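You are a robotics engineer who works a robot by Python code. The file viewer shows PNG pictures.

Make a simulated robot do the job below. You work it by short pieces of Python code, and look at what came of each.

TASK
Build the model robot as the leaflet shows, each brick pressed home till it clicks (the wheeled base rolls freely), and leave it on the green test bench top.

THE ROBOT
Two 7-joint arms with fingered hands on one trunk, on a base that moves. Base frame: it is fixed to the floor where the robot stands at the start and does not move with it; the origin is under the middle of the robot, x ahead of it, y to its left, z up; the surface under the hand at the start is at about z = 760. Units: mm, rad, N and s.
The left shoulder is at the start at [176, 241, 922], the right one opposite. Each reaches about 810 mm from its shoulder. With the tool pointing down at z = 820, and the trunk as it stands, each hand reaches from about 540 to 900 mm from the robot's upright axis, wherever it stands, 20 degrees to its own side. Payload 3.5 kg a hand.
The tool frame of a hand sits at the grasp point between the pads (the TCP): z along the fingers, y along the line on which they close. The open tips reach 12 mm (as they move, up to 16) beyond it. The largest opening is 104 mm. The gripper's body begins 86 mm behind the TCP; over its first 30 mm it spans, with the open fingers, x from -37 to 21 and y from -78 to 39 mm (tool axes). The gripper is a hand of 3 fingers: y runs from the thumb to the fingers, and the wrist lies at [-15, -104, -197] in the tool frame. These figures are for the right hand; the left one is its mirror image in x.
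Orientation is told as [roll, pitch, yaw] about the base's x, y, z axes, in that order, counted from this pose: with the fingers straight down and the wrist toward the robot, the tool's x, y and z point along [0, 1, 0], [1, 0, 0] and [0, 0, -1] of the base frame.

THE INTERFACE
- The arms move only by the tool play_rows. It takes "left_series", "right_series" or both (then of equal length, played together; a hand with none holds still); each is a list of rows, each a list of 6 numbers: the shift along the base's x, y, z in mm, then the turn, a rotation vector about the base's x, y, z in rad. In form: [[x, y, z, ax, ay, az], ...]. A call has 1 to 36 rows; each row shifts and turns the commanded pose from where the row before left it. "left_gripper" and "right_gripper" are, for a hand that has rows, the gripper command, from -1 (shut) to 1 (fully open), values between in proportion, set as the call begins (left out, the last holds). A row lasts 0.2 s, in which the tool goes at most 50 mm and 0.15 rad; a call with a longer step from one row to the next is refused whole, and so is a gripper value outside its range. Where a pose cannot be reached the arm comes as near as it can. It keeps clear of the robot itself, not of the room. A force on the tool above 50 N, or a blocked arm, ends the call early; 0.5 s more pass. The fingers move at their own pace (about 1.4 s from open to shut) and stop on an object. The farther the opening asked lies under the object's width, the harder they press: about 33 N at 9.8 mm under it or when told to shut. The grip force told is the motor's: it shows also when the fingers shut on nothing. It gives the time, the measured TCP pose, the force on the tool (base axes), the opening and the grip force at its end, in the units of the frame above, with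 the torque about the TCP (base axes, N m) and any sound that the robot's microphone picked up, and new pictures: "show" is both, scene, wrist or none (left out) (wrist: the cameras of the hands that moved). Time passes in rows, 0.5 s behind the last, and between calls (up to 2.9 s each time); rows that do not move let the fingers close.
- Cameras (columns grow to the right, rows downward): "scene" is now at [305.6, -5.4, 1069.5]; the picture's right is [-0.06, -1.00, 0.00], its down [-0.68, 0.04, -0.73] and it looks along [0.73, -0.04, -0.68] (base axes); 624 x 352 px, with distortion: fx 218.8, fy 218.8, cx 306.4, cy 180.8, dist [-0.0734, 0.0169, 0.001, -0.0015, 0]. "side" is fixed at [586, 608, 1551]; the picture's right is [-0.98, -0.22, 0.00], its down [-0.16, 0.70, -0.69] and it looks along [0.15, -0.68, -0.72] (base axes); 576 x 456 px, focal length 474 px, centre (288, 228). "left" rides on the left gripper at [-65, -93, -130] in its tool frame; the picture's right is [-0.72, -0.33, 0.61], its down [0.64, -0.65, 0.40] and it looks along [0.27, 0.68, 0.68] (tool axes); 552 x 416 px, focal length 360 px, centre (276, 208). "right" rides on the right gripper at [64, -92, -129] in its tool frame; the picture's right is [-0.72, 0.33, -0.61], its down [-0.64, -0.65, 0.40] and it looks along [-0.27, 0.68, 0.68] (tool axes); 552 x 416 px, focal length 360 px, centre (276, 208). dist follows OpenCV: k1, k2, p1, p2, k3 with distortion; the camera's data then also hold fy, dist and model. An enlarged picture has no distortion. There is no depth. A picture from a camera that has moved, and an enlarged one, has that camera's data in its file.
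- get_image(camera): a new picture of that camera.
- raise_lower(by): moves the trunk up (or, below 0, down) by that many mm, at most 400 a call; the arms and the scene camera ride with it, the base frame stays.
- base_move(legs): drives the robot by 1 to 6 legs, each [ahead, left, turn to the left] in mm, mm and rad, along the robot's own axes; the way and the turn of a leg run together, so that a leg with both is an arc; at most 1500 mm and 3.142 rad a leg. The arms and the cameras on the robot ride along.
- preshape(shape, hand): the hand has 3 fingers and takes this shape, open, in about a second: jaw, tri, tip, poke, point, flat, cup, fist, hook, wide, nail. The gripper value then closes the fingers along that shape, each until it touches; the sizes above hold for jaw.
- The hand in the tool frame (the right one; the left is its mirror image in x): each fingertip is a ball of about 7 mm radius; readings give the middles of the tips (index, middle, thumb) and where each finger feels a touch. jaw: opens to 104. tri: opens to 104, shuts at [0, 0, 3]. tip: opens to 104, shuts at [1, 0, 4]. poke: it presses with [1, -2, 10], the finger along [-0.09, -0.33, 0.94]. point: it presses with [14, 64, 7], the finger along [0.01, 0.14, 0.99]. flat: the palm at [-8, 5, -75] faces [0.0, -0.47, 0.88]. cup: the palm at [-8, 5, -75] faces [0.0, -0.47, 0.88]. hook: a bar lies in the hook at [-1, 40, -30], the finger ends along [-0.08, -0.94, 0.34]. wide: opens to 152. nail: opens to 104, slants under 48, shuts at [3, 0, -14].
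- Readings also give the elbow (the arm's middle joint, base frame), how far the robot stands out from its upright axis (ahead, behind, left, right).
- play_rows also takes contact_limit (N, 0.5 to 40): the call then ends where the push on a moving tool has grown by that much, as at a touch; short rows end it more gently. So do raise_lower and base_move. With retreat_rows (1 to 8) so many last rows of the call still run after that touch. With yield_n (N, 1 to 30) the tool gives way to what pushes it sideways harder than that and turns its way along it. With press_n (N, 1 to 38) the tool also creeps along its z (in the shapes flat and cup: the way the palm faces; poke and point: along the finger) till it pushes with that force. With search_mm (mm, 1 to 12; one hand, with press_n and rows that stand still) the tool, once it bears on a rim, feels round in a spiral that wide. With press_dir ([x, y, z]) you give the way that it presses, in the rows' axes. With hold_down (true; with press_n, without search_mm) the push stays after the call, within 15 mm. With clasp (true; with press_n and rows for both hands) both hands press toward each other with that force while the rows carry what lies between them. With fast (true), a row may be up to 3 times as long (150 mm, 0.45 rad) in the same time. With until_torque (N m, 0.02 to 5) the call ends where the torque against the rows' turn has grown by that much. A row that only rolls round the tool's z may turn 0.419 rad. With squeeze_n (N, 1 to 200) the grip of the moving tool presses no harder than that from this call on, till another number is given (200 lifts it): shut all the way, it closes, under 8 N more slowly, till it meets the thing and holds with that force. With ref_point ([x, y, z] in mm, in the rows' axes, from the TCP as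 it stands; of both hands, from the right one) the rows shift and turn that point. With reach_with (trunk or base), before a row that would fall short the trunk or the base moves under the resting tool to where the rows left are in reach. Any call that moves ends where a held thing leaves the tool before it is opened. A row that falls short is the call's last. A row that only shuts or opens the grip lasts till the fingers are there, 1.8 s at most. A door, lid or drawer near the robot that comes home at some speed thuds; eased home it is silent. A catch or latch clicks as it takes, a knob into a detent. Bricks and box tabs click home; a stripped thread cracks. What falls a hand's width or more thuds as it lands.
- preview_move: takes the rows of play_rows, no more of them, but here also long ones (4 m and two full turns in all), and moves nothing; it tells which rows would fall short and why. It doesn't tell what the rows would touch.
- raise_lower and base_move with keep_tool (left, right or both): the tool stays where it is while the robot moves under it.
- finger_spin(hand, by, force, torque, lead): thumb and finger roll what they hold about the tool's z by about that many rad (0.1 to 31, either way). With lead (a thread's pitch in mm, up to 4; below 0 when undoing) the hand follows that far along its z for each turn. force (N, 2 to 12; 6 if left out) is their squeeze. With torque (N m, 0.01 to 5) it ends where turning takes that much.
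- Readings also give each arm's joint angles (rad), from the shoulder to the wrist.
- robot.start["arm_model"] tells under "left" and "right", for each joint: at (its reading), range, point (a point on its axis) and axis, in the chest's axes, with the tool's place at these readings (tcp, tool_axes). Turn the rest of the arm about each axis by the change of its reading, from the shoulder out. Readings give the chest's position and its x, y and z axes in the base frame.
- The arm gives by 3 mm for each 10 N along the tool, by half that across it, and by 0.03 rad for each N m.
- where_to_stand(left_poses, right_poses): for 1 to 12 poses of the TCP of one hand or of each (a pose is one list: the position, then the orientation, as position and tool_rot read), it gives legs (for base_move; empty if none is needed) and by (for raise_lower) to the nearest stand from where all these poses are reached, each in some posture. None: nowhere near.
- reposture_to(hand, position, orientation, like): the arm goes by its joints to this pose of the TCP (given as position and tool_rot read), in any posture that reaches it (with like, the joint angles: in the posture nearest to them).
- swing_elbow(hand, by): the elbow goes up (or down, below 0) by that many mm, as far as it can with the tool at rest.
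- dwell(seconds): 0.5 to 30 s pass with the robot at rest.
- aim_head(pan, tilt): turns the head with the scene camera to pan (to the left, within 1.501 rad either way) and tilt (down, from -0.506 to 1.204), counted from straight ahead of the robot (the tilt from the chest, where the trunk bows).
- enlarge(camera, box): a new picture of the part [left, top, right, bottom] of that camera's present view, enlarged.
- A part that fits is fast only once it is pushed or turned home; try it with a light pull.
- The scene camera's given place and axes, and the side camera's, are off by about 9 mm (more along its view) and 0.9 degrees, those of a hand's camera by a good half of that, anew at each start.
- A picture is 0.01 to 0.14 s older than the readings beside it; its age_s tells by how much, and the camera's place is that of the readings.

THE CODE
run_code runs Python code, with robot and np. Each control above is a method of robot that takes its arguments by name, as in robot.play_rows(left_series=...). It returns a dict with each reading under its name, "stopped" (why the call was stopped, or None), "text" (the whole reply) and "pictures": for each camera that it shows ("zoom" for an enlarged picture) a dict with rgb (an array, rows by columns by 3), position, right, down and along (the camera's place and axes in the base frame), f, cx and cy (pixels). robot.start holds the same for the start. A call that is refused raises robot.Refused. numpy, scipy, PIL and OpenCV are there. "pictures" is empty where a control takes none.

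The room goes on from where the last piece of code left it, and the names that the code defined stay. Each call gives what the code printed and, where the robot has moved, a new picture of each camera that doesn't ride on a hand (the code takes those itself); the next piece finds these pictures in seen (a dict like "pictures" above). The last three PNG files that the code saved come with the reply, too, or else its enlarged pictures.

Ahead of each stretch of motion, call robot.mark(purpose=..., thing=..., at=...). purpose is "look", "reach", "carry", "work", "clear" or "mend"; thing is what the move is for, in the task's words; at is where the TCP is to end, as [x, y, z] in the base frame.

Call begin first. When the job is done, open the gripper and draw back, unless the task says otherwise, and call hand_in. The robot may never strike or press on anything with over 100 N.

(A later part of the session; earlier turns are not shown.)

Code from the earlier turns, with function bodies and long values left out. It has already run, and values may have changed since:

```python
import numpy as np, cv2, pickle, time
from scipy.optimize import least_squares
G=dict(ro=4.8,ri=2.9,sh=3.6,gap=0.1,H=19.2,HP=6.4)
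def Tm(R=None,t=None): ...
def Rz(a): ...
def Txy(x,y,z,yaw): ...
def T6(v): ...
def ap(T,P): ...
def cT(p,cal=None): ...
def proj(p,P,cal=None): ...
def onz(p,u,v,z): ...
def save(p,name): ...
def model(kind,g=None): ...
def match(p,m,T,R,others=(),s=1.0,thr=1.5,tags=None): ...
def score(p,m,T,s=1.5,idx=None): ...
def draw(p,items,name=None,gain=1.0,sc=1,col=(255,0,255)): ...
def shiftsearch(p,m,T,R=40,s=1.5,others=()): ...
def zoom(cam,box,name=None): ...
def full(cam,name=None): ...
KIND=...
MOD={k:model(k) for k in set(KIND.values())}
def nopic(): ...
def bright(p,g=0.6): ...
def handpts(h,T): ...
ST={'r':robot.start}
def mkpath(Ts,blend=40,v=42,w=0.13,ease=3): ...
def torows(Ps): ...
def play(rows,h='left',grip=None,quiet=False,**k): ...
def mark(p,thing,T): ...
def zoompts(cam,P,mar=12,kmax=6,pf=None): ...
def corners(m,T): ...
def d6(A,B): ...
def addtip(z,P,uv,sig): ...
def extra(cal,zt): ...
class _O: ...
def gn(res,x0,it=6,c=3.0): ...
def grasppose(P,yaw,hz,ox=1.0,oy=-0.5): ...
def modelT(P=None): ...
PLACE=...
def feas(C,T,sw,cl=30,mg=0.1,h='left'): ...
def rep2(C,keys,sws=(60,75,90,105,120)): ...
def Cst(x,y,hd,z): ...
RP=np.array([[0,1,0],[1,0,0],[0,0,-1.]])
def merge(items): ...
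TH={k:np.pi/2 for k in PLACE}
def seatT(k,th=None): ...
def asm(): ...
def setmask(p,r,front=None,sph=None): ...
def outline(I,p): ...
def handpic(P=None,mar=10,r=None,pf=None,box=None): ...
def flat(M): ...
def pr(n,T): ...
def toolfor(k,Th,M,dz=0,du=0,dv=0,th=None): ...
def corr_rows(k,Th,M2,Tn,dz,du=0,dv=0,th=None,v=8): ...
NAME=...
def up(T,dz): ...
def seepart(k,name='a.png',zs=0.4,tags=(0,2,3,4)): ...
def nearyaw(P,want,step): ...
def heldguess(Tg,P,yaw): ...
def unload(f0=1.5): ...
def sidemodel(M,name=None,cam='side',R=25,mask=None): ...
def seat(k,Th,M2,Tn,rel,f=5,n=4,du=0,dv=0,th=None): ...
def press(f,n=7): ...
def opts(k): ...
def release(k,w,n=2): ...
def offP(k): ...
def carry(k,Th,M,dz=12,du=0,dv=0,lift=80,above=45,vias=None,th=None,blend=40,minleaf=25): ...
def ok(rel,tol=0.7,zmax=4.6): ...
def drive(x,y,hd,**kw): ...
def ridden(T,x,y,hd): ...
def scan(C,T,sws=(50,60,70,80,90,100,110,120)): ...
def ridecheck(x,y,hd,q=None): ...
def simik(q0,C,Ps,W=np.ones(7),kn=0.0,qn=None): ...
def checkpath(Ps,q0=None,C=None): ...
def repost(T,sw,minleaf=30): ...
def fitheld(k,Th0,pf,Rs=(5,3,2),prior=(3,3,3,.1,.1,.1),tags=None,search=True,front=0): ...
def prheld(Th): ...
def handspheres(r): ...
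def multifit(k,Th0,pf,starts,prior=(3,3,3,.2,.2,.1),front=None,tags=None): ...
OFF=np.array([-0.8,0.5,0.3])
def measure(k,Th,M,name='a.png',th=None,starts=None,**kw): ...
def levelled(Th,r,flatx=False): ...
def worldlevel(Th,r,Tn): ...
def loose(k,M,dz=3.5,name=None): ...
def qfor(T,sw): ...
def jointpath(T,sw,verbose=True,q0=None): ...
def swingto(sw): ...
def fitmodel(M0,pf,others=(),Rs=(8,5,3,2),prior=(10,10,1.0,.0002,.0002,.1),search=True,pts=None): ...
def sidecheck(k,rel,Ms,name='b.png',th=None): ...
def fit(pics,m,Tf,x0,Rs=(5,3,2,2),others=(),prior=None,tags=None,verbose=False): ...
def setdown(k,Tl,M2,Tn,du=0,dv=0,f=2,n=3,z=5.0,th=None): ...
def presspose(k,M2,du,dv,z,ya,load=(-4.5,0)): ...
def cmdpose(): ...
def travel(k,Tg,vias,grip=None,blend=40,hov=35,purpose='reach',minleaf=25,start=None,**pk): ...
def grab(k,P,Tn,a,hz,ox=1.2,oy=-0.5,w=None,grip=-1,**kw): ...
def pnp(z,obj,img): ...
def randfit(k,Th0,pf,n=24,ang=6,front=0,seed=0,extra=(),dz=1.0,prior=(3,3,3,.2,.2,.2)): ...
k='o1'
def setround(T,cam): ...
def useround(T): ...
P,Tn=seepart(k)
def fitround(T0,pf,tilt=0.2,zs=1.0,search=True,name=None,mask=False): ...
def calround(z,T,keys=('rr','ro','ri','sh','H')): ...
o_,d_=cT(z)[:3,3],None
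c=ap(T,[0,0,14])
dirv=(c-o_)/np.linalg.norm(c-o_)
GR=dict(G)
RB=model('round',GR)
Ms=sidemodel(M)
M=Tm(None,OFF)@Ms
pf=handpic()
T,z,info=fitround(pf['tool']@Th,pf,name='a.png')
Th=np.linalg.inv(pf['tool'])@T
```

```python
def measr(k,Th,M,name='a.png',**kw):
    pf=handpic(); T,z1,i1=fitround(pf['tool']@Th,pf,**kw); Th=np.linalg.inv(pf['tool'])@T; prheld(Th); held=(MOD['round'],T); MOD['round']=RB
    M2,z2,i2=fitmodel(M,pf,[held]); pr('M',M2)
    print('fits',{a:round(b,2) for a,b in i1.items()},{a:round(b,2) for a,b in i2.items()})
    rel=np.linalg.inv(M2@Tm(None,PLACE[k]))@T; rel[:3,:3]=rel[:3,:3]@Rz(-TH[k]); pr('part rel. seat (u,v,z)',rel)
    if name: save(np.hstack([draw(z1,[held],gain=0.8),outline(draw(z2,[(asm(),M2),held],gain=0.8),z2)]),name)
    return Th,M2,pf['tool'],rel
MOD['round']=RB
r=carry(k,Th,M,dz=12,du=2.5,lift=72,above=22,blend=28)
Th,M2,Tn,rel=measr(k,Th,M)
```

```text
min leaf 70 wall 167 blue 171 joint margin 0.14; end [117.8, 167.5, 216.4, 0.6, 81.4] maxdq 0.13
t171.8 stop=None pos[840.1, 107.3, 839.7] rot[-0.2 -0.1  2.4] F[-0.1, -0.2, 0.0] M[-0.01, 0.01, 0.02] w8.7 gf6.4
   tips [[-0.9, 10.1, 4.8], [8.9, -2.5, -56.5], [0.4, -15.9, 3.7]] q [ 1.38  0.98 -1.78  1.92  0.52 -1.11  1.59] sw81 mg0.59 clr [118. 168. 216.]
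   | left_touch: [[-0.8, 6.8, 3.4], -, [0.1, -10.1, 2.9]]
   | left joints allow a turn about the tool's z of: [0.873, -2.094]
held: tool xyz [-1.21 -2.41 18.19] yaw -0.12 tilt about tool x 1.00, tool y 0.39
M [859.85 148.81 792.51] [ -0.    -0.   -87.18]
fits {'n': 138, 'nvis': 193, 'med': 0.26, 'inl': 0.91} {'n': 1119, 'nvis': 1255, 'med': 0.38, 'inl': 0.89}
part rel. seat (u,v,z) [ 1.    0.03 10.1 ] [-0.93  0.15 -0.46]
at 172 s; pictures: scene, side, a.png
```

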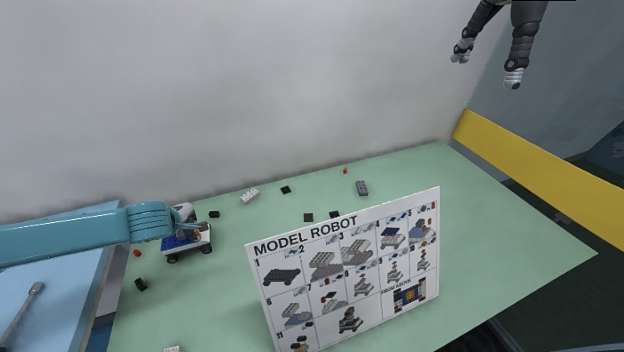

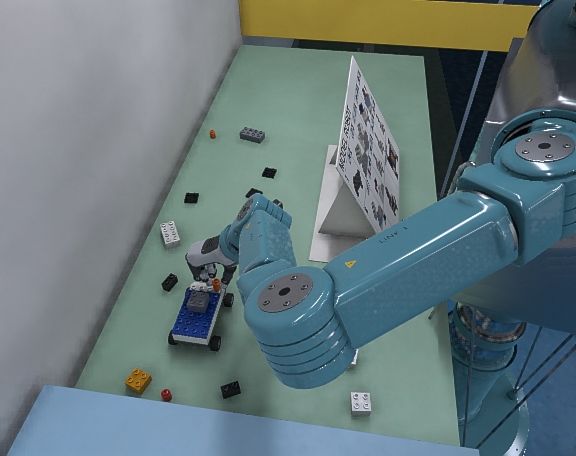

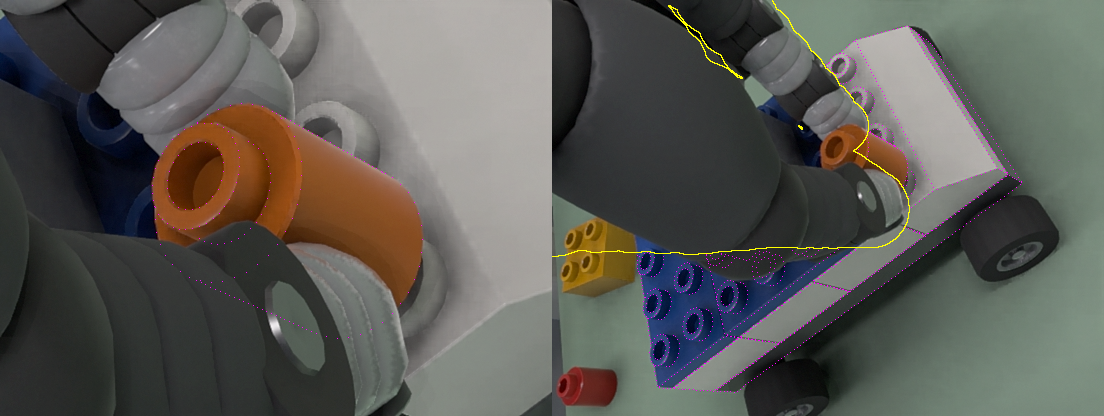

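```python
def sideround(k,rel,Ms):
    T0=Ms@Tm(None,PLACE[k])@rel; z=zoompts('side',corners(RB,T0),mar=4); m=setround(T0,cT(z)[:3,3])
    x,info=fit([z],m,lambda v:Tm(None,[v[0],v[1],0])@T0,np.zeros(2),Rs=(5,3,2),prior=[2,2]); d=(Ms[:3,:3].T@np.r_[x[:2],0])[:2]
    print('side says move (u,v)',d.round(2),{a:round(b,2) for a,b in info.items()}); return d
d=sideround(k,rel,Ms)
if np.abs(d).max()<0.8:
    r=setdown(k,Th,M2,Tn,du=-d[0]/2+0.1,dv=-d[1]/2,f=1.5,n=3)
    Th,M2,Tn,rel=measr(k,Th,M2)
```

```text
side says move (u,v) [ 0.47 -0.3 ] {'n': 187, 'nvis': 197, 'med': 0.32, 'inl': 0.91}
t173.3 stop=None pos[839.8, 108.0, 834.4] rot[ 0.  -1.4  2.9] F[-0.6, -0.9, 2.3] M[0.01, -0.01, 0.01] w8.7 gf5.6
   tips [[-0.9, 10.1, 4.8], [8.9, -2.5, -56.5], [0.4, -15.9, 3.7]] q [ 1.36  0.98 -1.78  1.92  0.48 -1.12  1.62] sw81 mg0.59 clr [119. 169. 211.]
   | left_mean force: [0.09, 0.35, 2.46]
   | left_touch: [[-1.4, 5.7, 3.5], -, [-0.6, -10.0, 2.8]]
   | left joints allow a turn about the tool's z of: [0.873, -2.094]
held: tool xyz [-1.16 -0.65 19.14] yaw -0.12 tilt about tool x -0.88, tool y 2.33
M [859.66 149.16 792.43] [ -0.    -0.   -87.18]
fits {'n': 92, 'nvis': 195, 'med': 0.55, 'inl': 0.73} {'n': 1078, 'nvis': 1188, 'med': 0.36, 'inl': 0.89}
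part rel. seat (u,v,z) [0.66 1.99 3.38] [2.21 2.27 0.02]
at 173 s; pictures: scene, side, a.png
```

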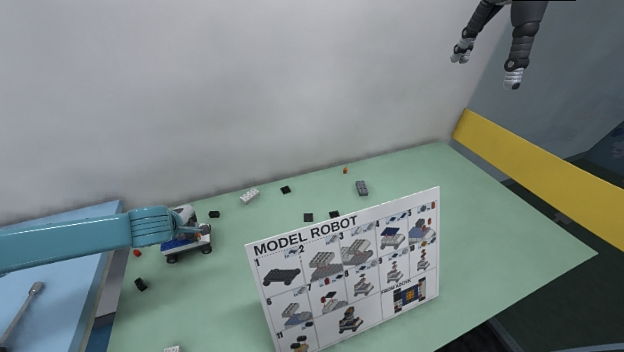

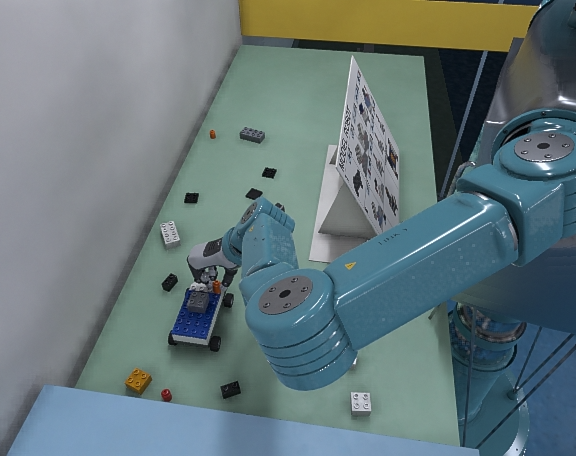

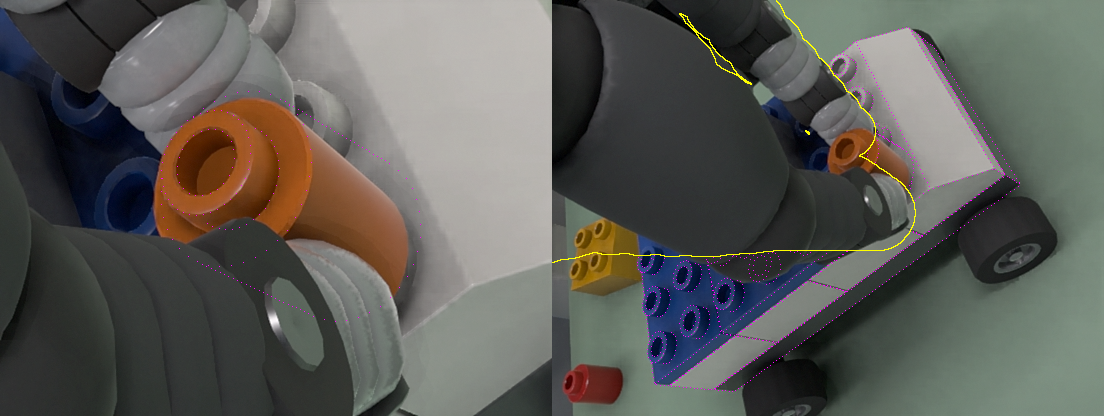

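```python
_fitround=fitround
def fitround(T0,pf,tilt=0.2,zs=1.0,search=True,name=None,mask=False,tilts=((0,0),)):
    z=handpic(corners(RB,T0),mar=10,pf=pf); cam=cT(z)[:3,3]; res=[]
    for tx,ty in tilts:
        T=T0@Tm(None,[0,0,14])@T6(np.radians([0,0,0,tx,ty,0]))@Tm(None,[0,0,-14]); m=setround(T,cam)
        if search:
            d,s=shiftsearch(z,m,T,R=35); c=ap(T,[0,0,19]); T[:3,3]+=onz(z,*(proj(z,c)+d),c[2])-c
        for Rs in ((10,6),(4,3),(2,2)):
            m=setround(T,cam); Tp=T@Tm(None,[0,0,14]); Tq=Tm(None,[0,0,-14])
            x,info=fit([z],m,lambda v:Tp@T6(np.r_[v,0])@Tq,np.zeros(5),Rs=Rs,prior=[5,5,zs,tilt,tilt]); T=Tp@T6(np.r_[x,0])@Tq
        res.append((score(z,m,T,1.0),T,m,info))
    res.sort(key=lambda t:-t[0]); s,T,m,info=res[0]; MOD['round']=m
    if name: draw(z,[(m,T)],name,gain=0.8)
    return T,z,info
TT=[(tx,0) for tx in(-16,-10,-5,0,5,10,16)]
Th=Tm(RP,[-1.2,-2.3,18.1])
Th,M2,Tn,rel=measr(k,Th,M2,tilts=TT)
d=sideround(k,rel,Ms)
zs=zoompts('side',corners(RB,Ms@Tm(None,PLACE[k])),mar=4); save(cv2.resize(bright(zs,0.8)[100:330,170:410],None,fx=2.5,fy=2.5,interpolation=cv2.INTER_CUBIC),'b.png')
```

```text
held: tool xyz [ 0.67 -2.42 17.67] yaw 0.01 tilt about tool x 1.05, tool y 8.36
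M [859.63 149.15 792.43] [ -0.    -0.   -87.18]
fits {'n': 137, 'nvis': 195, 'med': 0.26, 'inl': 0.91} {'n': 1079, 'nvis': 1196, 'med': 0.34, 'inl': 0.91}
part rel. seat (u,v,z) [-1.19  0.21  4.8 ] [0.31 8.29 0.29]
side says move (u,v) [-0.4  -0.24] {'n': 181, 'nvis': 193, 'med': 0.27, 'inl': 0.94}
at 173 s; pictures: a.png, b.png
```

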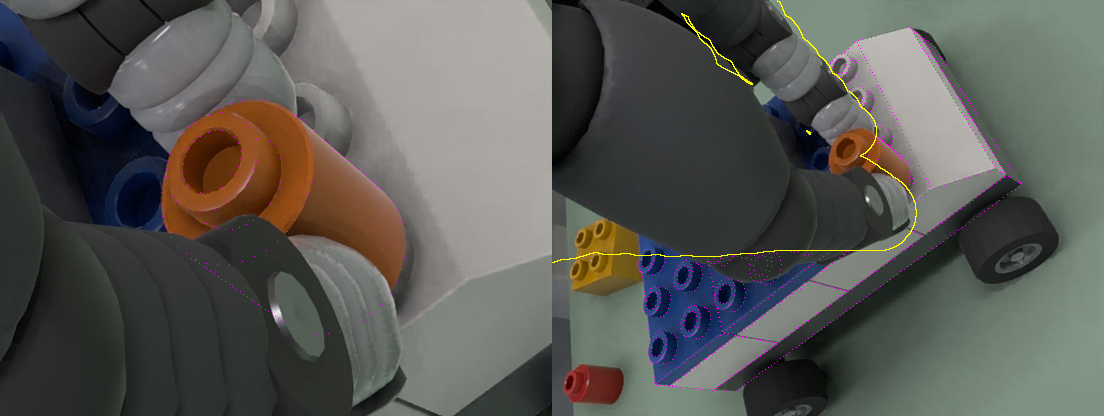

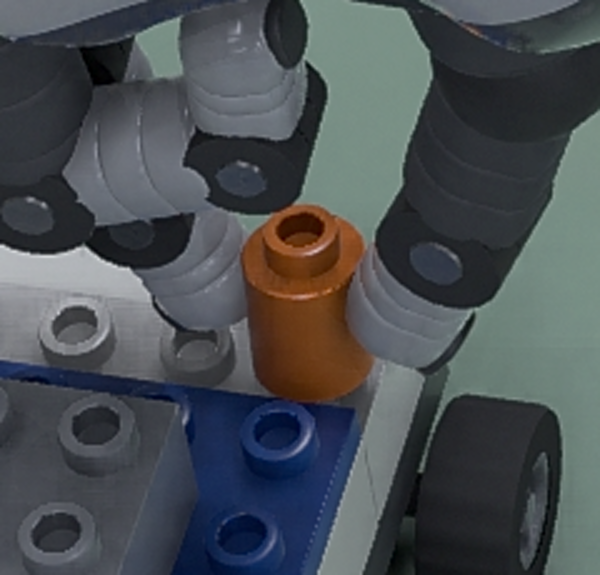

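```python
mark('mend',NAME[k],toolfor(k,Th,M2,0))
T1=toolfor(k,Th,M2,5.6,du=1.2); Tm_=up(Tn@T6(0.5*d6(Tn,T1)),2.5)
rows=torows([up(Tn,-1.2),Tm_,T1]); print(np.round(rows,2))
r=play(rows)
Th,M2,Tn,rel=measr(k,Th,M2,tilts=[(0,0),(4,0),(-4,0)])
d=sideround(k,rel,Ms)
```

```text
[[-0.06  0.08  4.05 -0.07 -0.   -0.  ]
 [-0.06  0.08 -2.15 -0.07 -0.   -0.  ]]
t174.2 stop=None pos[838.9, 109.4, 834.6] rot[-8.5 -1.1  3.1] F[0.0, -0.2, 0.1] M[0.01, -0.02, -0.01] w8.7 gf6.0
   tips [[-0.9, 10.1, 4.8], [8.9, -2.5, -56.5], [0.4, -15.9, 3.7]] q [ 1.31  1.06 -1.74  1.94  0.45 -0.95  1.67] sw80 mg0.58 clr [127. 170. 197.]
   | left_touch: [[-1.1, 6.0, 4.0], -, [0.2, -10.6, 3.1]]
   | left joints allow a turn about the tool's z of: [0.698, -2.269]
held: tool xyz [-0.72 -2.36 18.22] yaw 0.14 tilt about tool x 1.21, tool y 2.24
M [859.4  148.42 792.07] [ -0.    -0.   -87.08]
fits {'n': 132, 'nvis': 193, 'med': 0.28, 'inl': 0.93} {'n': 975, 'nvis': 1129, 'med': 0.4, 'inl': 0.89}
part rel. seat (u,v,z) [ 0.91 -0.76  6.11] [-0.06 -6.33  0.2 ]
side says move (u,v) [ 0.81 -0.16] {'n': 159, 'nvis': 200, 'med': 0.32, 'inl': 0.91}
at 174 s; pictures: scene, side, a.png
```

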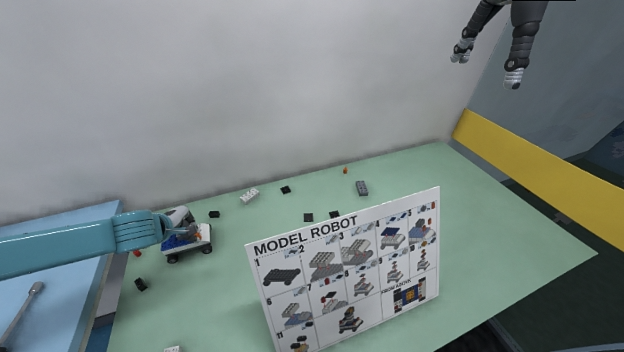

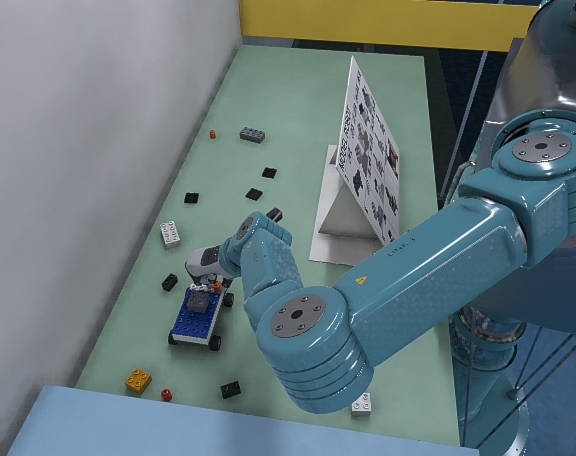

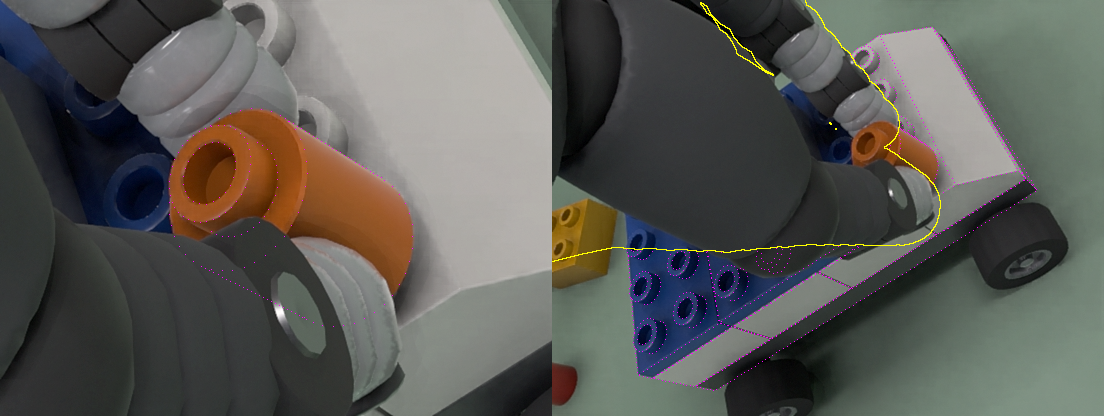

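```python
T1=toolfor(k,Th,M2,4.7,du=0.6); r=play(torows(mkpath([Tn,T1],w=0.06,ease=1)))
Th,M2,Tn,rel=measr(k,Th,M2,tilts=[(0,0),(4,0),(-4,0)])
d=sideround(k,rel,Ms)
```

```text
t174.9 stop=None pos[841.1, 108.5, 834.1] rot[-2.1 -0.7  2.4] F[-0.7, -0.5, 0.0] M[0.04, 0.0, -0.01] w8.7 gf5.9
   tips [[-0.9, 10.1, 4.8], [8.9, -2.5, -56.5], [0.4, -15.9, 3.7]] q [ 1.34  1.   -1.76  1.92  0.49 -1.07  1.61] sw81 mg0.59 clr [121. 168. 209.]
   | left_touch: [[-0.6, 6.1, 3.7], -, [-0.4, -9.8, 2.8]]
   | left joints allow a turn about the tool's z of: [0.873, -2.094]
held: tool xyz [-0.73 -2.37 18.22] yaw 0.16 tilt about tool x 1.24, tool y 2.24
M [859.7  148.81 792.49] [ -0.     0.   -87.31]
fits {'n': 138, 'nvis': 193, 'med': 0.27, 'inl': 0.93} {'n': 1081, 'nvis': 1203, 'med': 0.39, 'inl': 0.91}
part rel. seat (u,v,z) [0.36 0.74 4.92] [-0.51  0.05 -0.07]
side says move (u,v) [ 0.93 -0.39] {'n': 189, 'nvis': 199, 'med': 0.44, 'inl': 0.89}
at 175 s; pictures: scene, side, a.png
```

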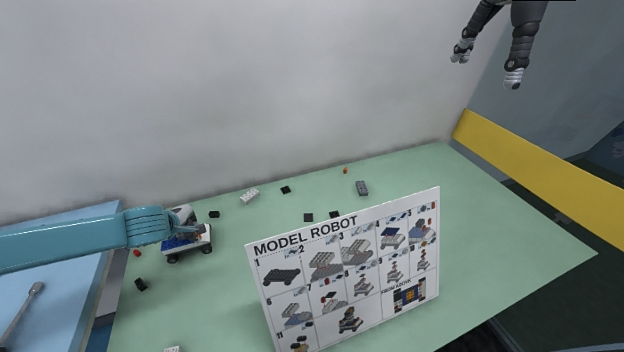

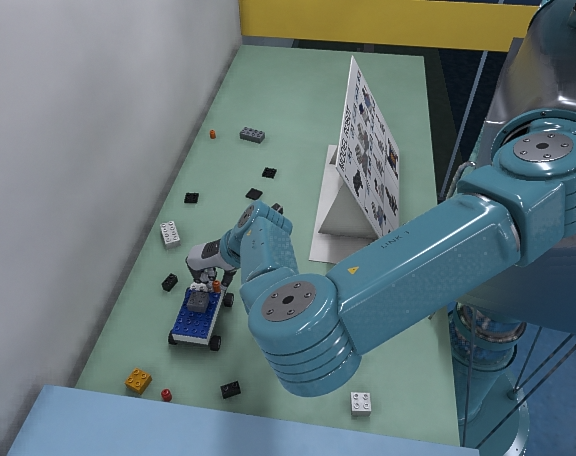

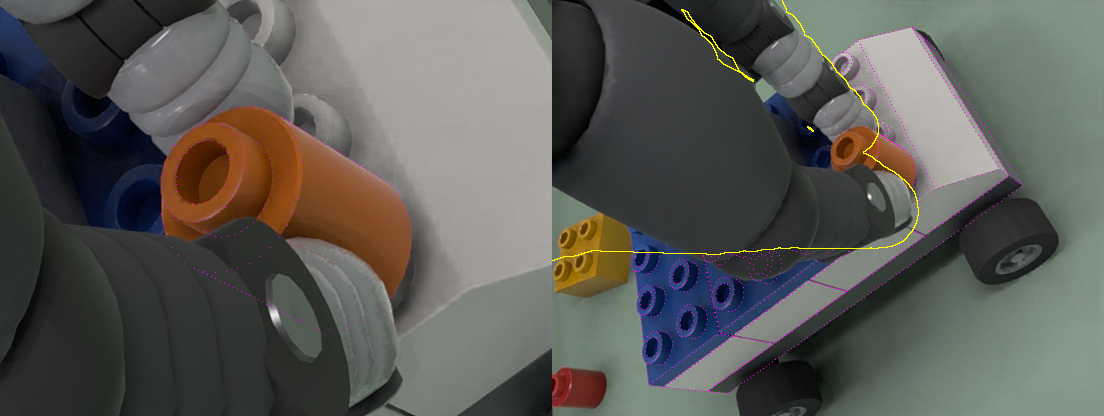

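```python
def fuse(k,rel,M2,Ms,th=None,name=None):
    """cross the hand camera's and the side camera's lines of sight, each relative to the model"""
    pf=handpic(); o1=ap(np.linalg.inv(M2@Tm(None,PLACE[k])),cT(pf)[:3,3]); th=TH[k] if th is None else th
    A=asm(); z=zoompts('side',ap(Ms,A['P'][::20]),mar=3); T0=Ms@Tm(None,PLACE[k])@rel@Txy(0,0,0,th)
    m=setround(T0,cT(z)[:3,3]) if KIND[k]=='round' else MOD[KIND[k]]
    z['tool']=Tm(None,(Ms-M2)[:3,3])@pf['tool']; hp,hr=handpts('left',np.eye(4)); setmask(z,ST['r'],sph=handspheres(ST['r'])+list(zip(hp,hr)))
    x,i1=fit([z],A,lambda v:Ms@Txy(v[0],v[1],0,v[2]),np.zeros(3),Rs=(6,3,2),others=[(m,T0)]); Ms=Ms@Txy(x[0],x[1],0,x[2])
    B=Ms@Tm(None,PLACE[k]); T0=B@rel@Txy(0,0,0,th); z['mask']=None
    x,i2=fit([z],m,lambda v:Tm(None,[v[0],v[1],0])@T0,np.zeros(2),Rs=(5,3,2),prior=[2,2]); T1=Tm(None,[x[0],x[1],0])@T0
    c=[0,0,m['h']*0.8]; p1=ap(rel,c); p2=ap(np.linalg.inv(B)@T1,c); o2=ap(np.linalg.inv(B),cT(z)[:3,3])
    d1=(p1-o1)/np.linalg.norm(p1-o1); d2=(p2-o2)/np.linalg.norm(p2-o2)
    s=np.linalg.lstsq(np.stack([d1,-d2],1),p2-p1,rcond=None)[0]; miss=np.linalg.norm(p1+s[0]*d1-p2-s[1]*d2)
    print('fused: depth change %.2f miss %.2f ->'%(s[0],miss),(rel[:3,3]+s[0]*d1).round(2),'side fits',round(i1['inl'],2),round(i2['inl'],2),i2['n'])
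    if name: draw(z,[(m,T1),(A,Ms)],name,gain=0.7)
    return s[0]*d1,miss,Ms
dd,miss,Ms=fuse(k,rel,M2,Ms,name='b.png')
```

```text
fused: depth change -0.80 miss 0.20 -> [0.62 0.3  5.54] side fits 0.9 0.89 190
at 175 s; pictures: b.png
```

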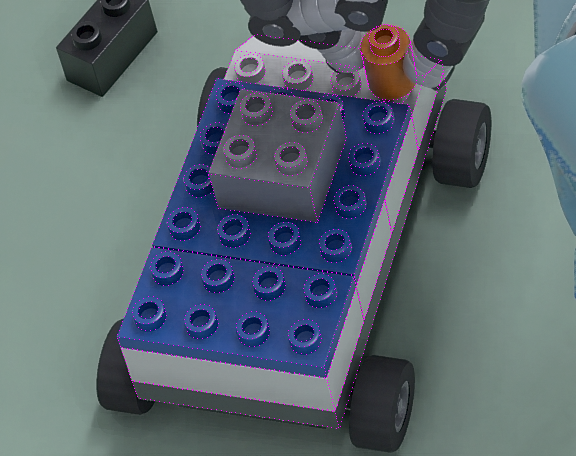

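```python
def nudge(M2,du,dv,dz=0): return np.r_[M2[:3,:3]@np.array([du,dv,dz],float),0,0,0]
mark('work',NAME[k],toolfor(k,Th,M2,0))
r=play([nudge(M2,-0.45,-0.3)]+[[0]*6]*4,press_n=1.5,press_dir=[0,0,-1])
Th,M2,Tn,rel=measr(k,Th,M2,tilts=[(0,0),(5,0),(-5,0)])
dd,miss,Ms=fuse(k,rel,M2,Ms)
```

```text
t176.1 stop=None pos[839.9, 108.5, 833.3] rot[-2.3 -0.7  2.4] F[0.3, -1.3, 1.9] M[0.02, 0.02, 0.0] w8.7 gf6.1
   tips [[-1.3, 9.7, 4.2], [8.9, -2.5, -56.5], [-1.0, -16.9, 2.7]] q [ 1.34  1.   -1.76  1.92  0.48 -1.07  1.61] sw81 mg0.59 clr [122. 169. 208.]
   | left_mean force: [0.04, 0.08, 0.8]
   | left_touch: [[-0.9, 5.4, 4.0], -, [-1.7, -10.2, 3.3]]
   | left joints allow a turn about the tool's z of: [0.873, -2.094]
held: tool xyz [-1.21 -2.53 17.87] yaw 0.16 tilt about tool x 0.87, tool y 2.41
M [859.74 148.27 792.41] [ -0.    -0.   -87.22]
fits {'n': 136, 'nvis': 193, 'med': 0.29, 'inl': 0.9} {'n': 1058, 'nvis': 1145, 'med': 0.37, 'inl': 0.9}
part rel. seat (u,v,z) [ 0.53 -0.3   3.72] [-0.06  0.18 -0.2 ]
fused: depth change -0.59 miss 0.16 -> [ 0.72 -0.62  4.17] side fits 0.9 0.95 186
at 176 s; pictures: scene, side, a.png
```

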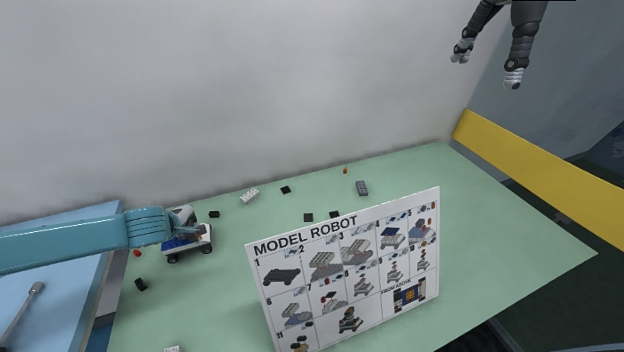

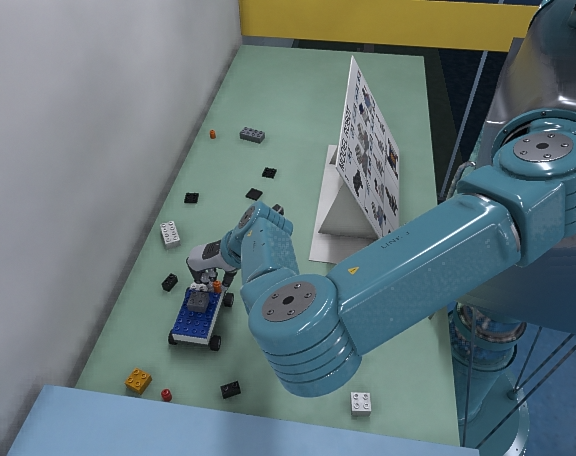

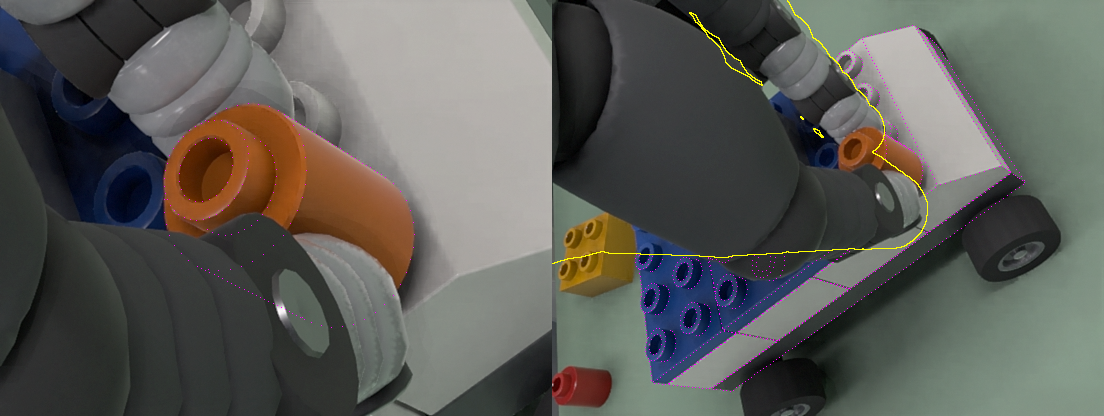

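```python
r=play([nudge(M2,-0.7,0.5)]+[[0]*6]*6,press_n=6,press_dir=[0,0,-1],squeeze_n=8)
Th,M2,Tn,rel=measr(k,Th,M2,tilts=[(0,0),(6,0),(-6,0)])
dd,miss,Ms=fuse(k,rel,M2,Ms)
```

```text
t177.7 stop=None pos[840.7, 108.6, 828.7] rot[-2.3 -0.7  2.4] F[-0.9, 0.1, 3.5] M[-0.02, 0.06, 0.04] w11.1 gf8.3
   tips [[-1.3, 9.7, 4.2], [8.9, -2.5, -56.5], [-1.0, -16.9, 2.7]] q [ 1.33  1.   -1.76  1.91  0.48 -1.06  1.62] sw81 mg0.60 clr [123. 168. 206.]
   | left_mean force: [-1.33, -0.05, 3.94]
   | left_touch: [[-1.2, 5.5, 4.5], -, [-0.6, -9.9, 2.9]]
   | left joints allow a turn about the tool's z of: [0.873, -2.094]
held: tool xyz [-1.85 -2.52 16.99] yaw 0.21 tilt about tool x 0.17, tool y 0.76
M [859.75 147.27 792.12] [ -0.   -0.  -87.2]
fits {'n': 139, 'nvis': 192, 'med': 0.25, 'inl': 0.92} {'n': 1028, 'nvis': 1127, 'med': 0.4, 'inl': 0.9}
part rel. seat (u,v,z) [0.01 0.32 1.72] [ 0.58 -1.59 -0.22]
fused: depth change -0.47 miss 0.20 -> [0.16 0.06 2.08] side fits 0.9 0.88 181
at 178 s; pictures: scene, side, a.png
```

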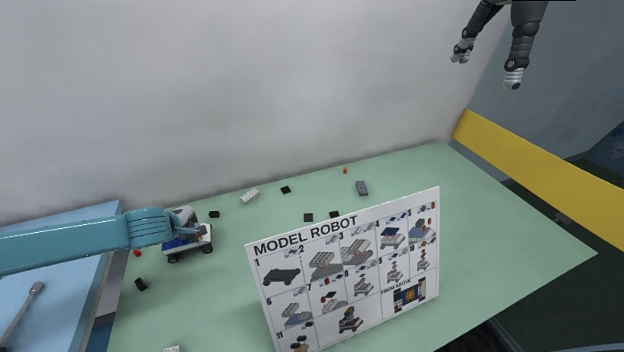

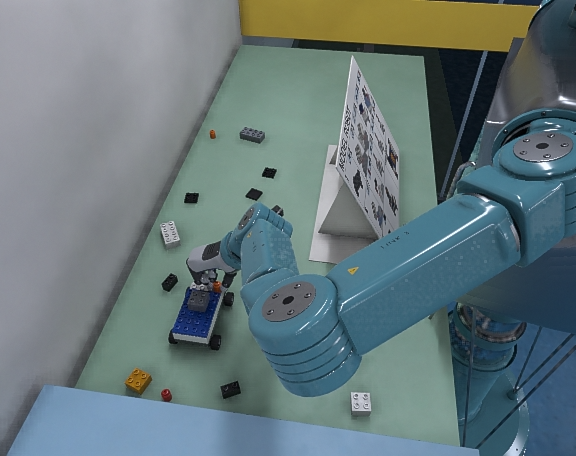

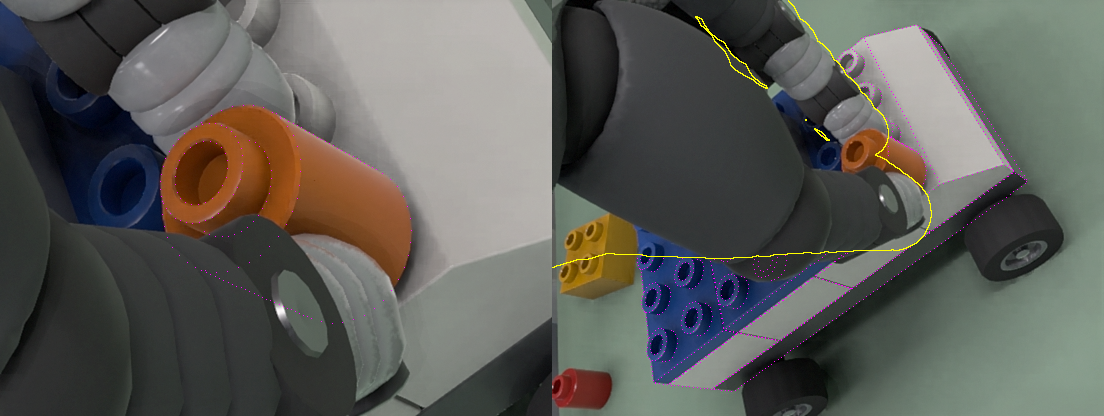

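```python
r=play([[0]*6]*5,press_n=8,press_dir=[0,0,-1])
Th,M2,Tn,rel=measr(k,Th,M2,tilts=[(0,0),(3,0),(-3,0)])
```

```text
t178.9 stop=None pos[840.2, 107.7, 827.4] rot[-2.5 -0.9  2.4] F[-1.1, 0.0, 8.3] M[0.0, 0.01, 0.03] w11.2 gf7.9
   tips [[-1.3, 9.7, 4.2], [9.0, -2.6, -58.6], [-1.0, -16.9, 2.7]] q [ 1.32  0.99 -1.76  1.9   0.47 -1.06  1.62] sw81 mg0.61 clr [123. 169. 204.]
   | left_mean force: [-1.14, -0.24, 5.85]
   | left_touch: [[-1.9, 7.3, 5.4], -, [-1.1, -9.6, 2.5]]
   | left joints allow a turn about the tool's z of: [0.873, -2.094]
   | heard: click
held: tool xyz [-1.48 -2.6  16.79] yaw 0.20 tilt about tool x 0.51, tool y 2.32
M [859.39 146.21 792.45] [ -0.    -0.   -87.19]
fits {'n': 139, 'nvis': 193, 'med': 0.27, 'inl': 0.94} {'n': 1017, 'nvis': 1103, 'med': 0.41, 'inl': 0.91}
part rel. seat (u,v,z) [-0.01  0.45 -0.55] [ 0.44 -0.09 -0.24]
at 179 s; pictures: scene, side, a.png
```

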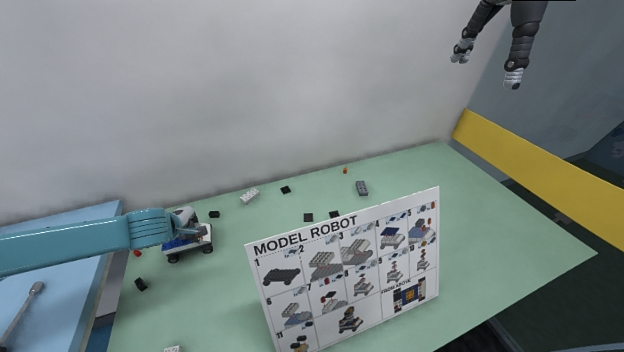

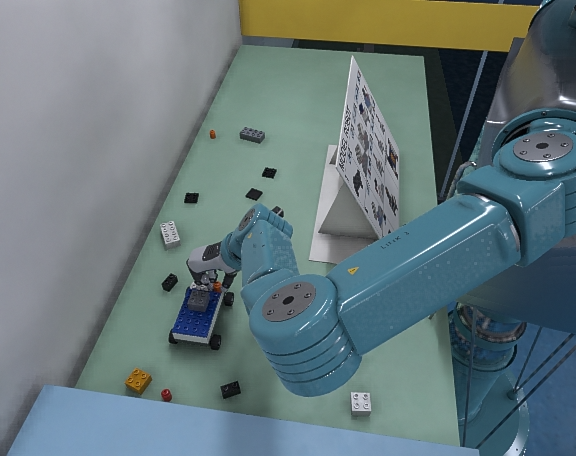

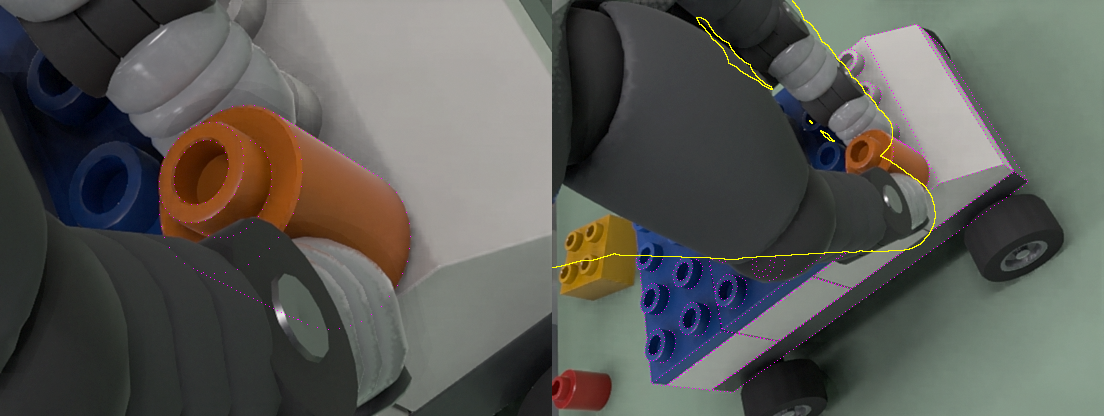

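```python
import inspect
from PIL import Image
pf=full('side'); save(pf['rgb'],'a.png') if False else Image.fromarray(pf['rgb']).resize((1152,912),Image.LANCZOS).save('a.png')
pf=full('scene'); Image.fromarray(pf['rgb']).resize((1248,704),Image.LANCZOS).save('b.png')
import os; print(sorted(os.listdir('.')))
```

```text
['.link', '.mark', '.new', '.shown', 'a.png', 'b.png', 'c.png', 'left.png', 'lib.py', 'lib2.py', 'lib3.py', 'lib4.py', 'lib5.py', 'lib6.py', 'lib7.py', 'now.json', 'pics', 'printed.txt', 'right.png', 'z.png']
at 179 s; pictures: a.png, b.png
```

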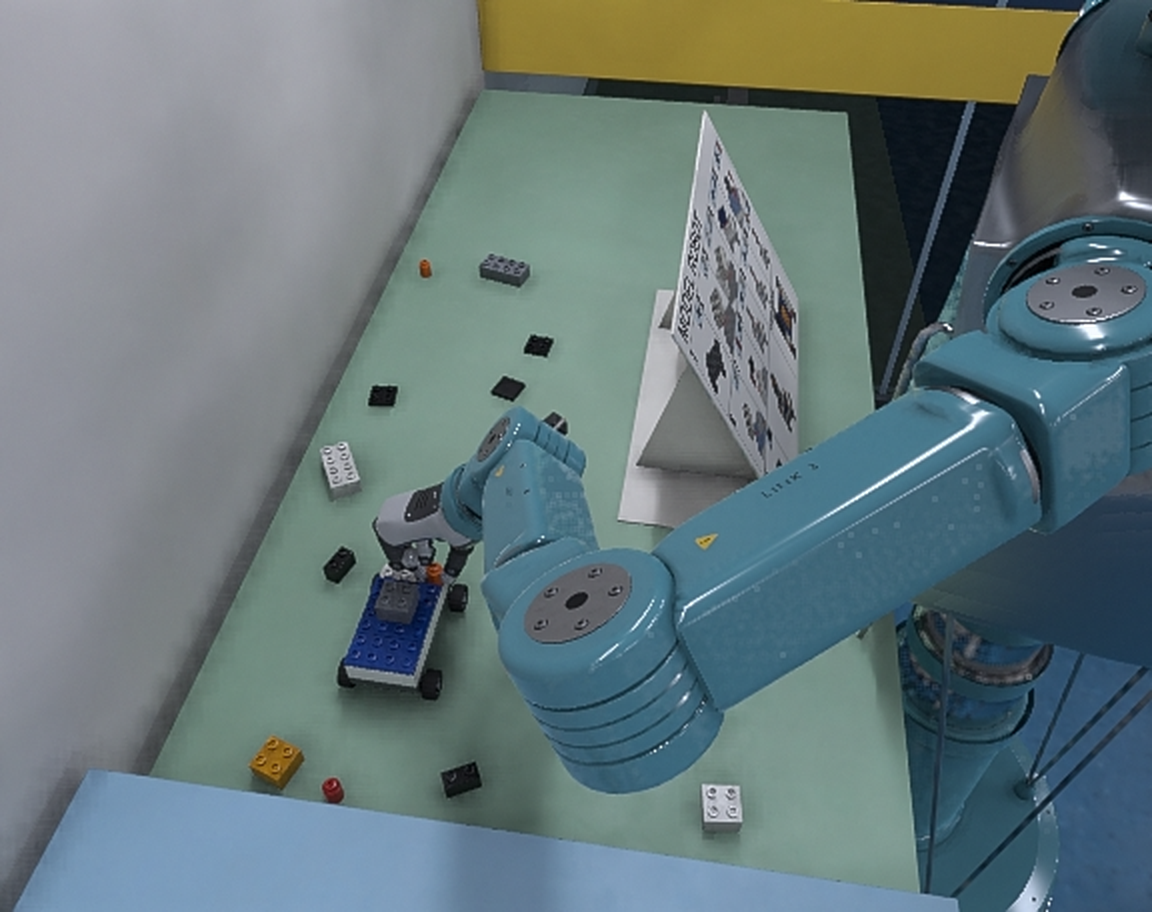

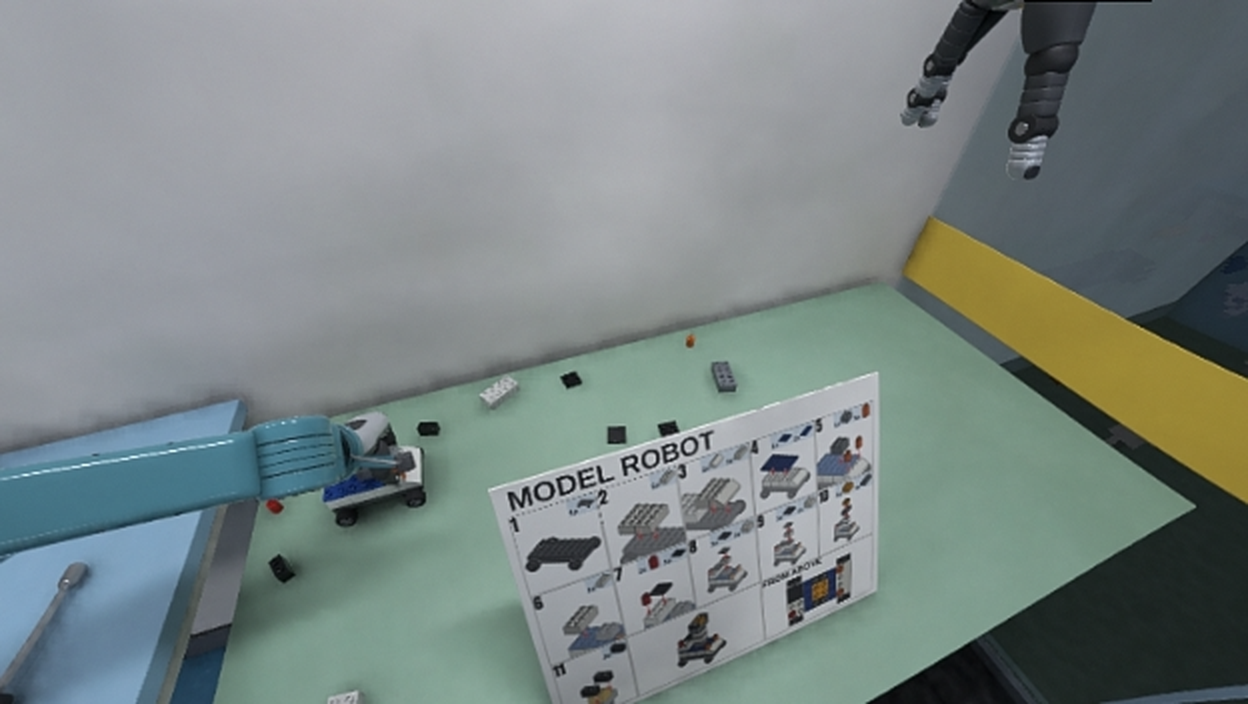

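```python
import re
src=''.join(open(f).read()+'\n' for f in ['lib.py','lib2.py','lib3.py','lib4.py','lib5.py','lib6.py','lib7.py'])
def show(n):
    ms=list(re.finditer(r'^def %s\(.*?(?=^def |^[A-Za-z_]|\Z)'%n,src,re.S|re.M))
    print(ms[-1].group(0).rstrip() if ms else n+' ?')
for n in ['cur','up','down','gv','mark','play','prev','plan','mkpath','torows','go','upd','nearyaw','seepart','handpic','unload','flat','feas','opts','heldguess','prheld','fitmodel','asm','zoompts']: show(n)
z=zoom('scene',[245,185,349,300],'a.png'); z=zoom('scene',[335,185,445,290],'b.png'); z=zoom('scene',[265,265,445,352],'c.png')
```

```text
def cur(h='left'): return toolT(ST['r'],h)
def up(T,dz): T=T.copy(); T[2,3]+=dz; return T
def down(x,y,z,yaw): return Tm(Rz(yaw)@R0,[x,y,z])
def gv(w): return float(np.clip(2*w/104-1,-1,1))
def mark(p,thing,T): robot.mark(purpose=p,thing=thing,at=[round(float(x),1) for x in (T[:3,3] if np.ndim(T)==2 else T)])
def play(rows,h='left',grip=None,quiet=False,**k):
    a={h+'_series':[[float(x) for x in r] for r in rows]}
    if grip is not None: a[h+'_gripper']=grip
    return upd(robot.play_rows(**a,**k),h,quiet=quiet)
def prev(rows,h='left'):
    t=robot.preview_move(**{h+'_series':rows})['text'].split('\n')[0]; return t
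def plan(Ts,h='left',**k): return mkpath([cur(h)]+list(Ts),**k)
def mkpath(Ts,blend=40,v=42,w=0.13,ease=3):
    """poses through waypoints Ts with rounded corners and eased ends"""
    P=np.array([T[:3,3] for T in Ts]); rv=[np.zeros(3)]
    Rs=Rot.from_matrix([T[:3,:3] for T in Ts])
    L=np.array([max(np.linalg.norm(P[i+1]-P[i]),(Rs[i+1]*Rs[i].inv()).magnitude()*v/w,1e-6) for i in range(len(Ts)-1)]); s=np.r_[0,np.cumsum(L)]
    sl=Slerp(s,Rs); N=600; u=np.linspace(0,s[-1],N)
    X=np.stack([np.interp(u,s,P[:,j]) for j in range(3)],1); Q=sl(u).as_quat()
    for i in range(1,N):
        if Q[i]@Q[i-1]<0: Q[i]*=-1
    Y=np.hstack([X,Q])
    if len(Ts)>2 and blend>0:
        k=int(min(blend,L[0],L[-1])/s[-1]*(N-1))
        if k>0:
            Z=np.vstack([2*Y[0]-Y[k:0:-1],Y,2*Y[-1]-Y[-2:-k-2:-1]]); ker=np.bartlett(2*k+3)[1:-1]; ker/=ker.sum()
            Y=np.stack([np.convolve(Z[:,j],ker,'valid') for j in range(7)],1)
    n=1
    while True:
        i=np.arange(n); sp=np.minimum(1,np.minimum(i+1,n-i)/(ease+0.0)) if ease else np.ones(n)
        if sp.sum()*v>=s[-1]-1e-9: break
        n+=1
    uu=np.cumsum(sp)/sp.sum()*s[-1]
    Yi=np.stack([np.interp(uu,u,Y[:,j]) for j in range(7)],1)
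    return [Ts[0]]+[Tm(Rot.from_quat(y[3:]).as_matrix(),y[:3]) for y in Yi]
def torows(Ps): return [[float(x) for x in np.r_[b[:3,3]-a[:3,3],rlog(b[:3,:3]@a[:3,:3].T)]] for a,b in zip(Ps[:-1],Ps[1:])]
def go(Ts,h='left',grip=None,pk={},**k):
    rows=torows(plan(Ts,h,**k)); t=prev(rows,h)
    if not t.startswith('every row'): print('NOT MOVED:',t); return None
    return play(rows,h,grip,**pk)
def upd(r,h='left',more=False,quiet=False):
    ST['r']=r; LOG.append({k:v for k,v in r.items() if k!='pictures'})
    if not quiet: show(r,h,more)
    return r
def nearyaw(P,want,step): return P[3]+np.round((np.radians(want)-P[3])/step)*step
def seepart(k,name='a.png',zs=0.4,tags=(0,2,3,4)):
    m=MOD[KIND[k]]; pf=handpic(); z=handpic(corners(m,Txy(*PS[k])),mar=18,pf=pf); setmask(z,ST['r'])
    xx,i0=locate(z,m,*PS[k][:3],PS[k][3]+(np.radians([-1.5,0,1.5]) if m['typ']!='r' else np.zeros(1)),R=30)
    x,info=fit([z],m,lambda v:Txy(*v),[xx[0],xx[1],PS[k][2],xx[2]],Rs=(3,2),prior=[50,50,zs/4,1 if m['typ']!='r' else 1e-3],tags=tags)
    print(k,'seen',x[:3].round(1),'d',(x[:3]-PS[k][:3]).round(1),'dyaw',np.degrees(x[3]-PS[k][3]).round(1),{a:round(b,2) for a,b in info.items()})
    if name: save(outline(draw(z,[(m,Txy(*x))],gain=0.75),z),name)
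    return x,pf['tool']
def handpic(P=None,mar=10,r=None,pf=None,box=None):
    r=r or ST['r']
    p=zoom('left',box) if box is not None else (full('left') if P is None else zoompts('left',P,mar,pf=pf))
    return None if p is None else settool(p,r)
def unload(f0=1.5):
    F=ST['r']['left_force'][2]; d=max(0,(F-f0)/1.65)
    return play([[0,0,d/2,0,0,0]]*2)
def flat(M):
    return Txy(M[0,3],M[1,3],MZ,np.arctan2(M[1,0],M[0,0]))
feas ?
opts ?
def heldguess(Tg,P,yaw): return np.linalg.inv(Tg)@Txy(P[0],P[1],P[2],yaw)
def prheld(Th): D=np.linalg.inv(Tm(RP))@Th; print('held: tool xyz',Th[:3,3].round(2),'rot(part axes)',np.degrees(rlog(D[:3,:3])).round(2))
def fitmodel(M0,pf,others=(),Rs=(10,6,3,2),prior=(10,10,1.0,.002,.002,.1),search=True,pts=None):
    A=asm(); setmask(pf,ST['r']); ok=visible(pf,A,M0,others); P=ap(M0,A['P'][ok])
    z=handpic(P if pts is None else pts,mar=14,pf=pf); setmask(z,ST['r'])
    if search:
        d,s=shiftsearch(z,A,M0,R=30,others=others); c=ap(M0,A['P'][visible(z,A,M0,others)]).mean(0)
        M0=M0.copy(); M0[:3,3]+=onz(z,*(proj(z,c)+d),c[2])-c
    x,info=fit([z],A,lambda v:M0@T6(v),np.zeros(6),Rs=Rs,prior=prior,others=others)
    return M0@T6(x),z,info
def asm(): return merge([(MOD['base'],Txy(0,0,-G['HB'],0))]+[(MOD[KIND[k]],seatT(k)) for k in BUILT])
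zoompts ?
at 179 s; pictures: a.png, b.png, c.png
```

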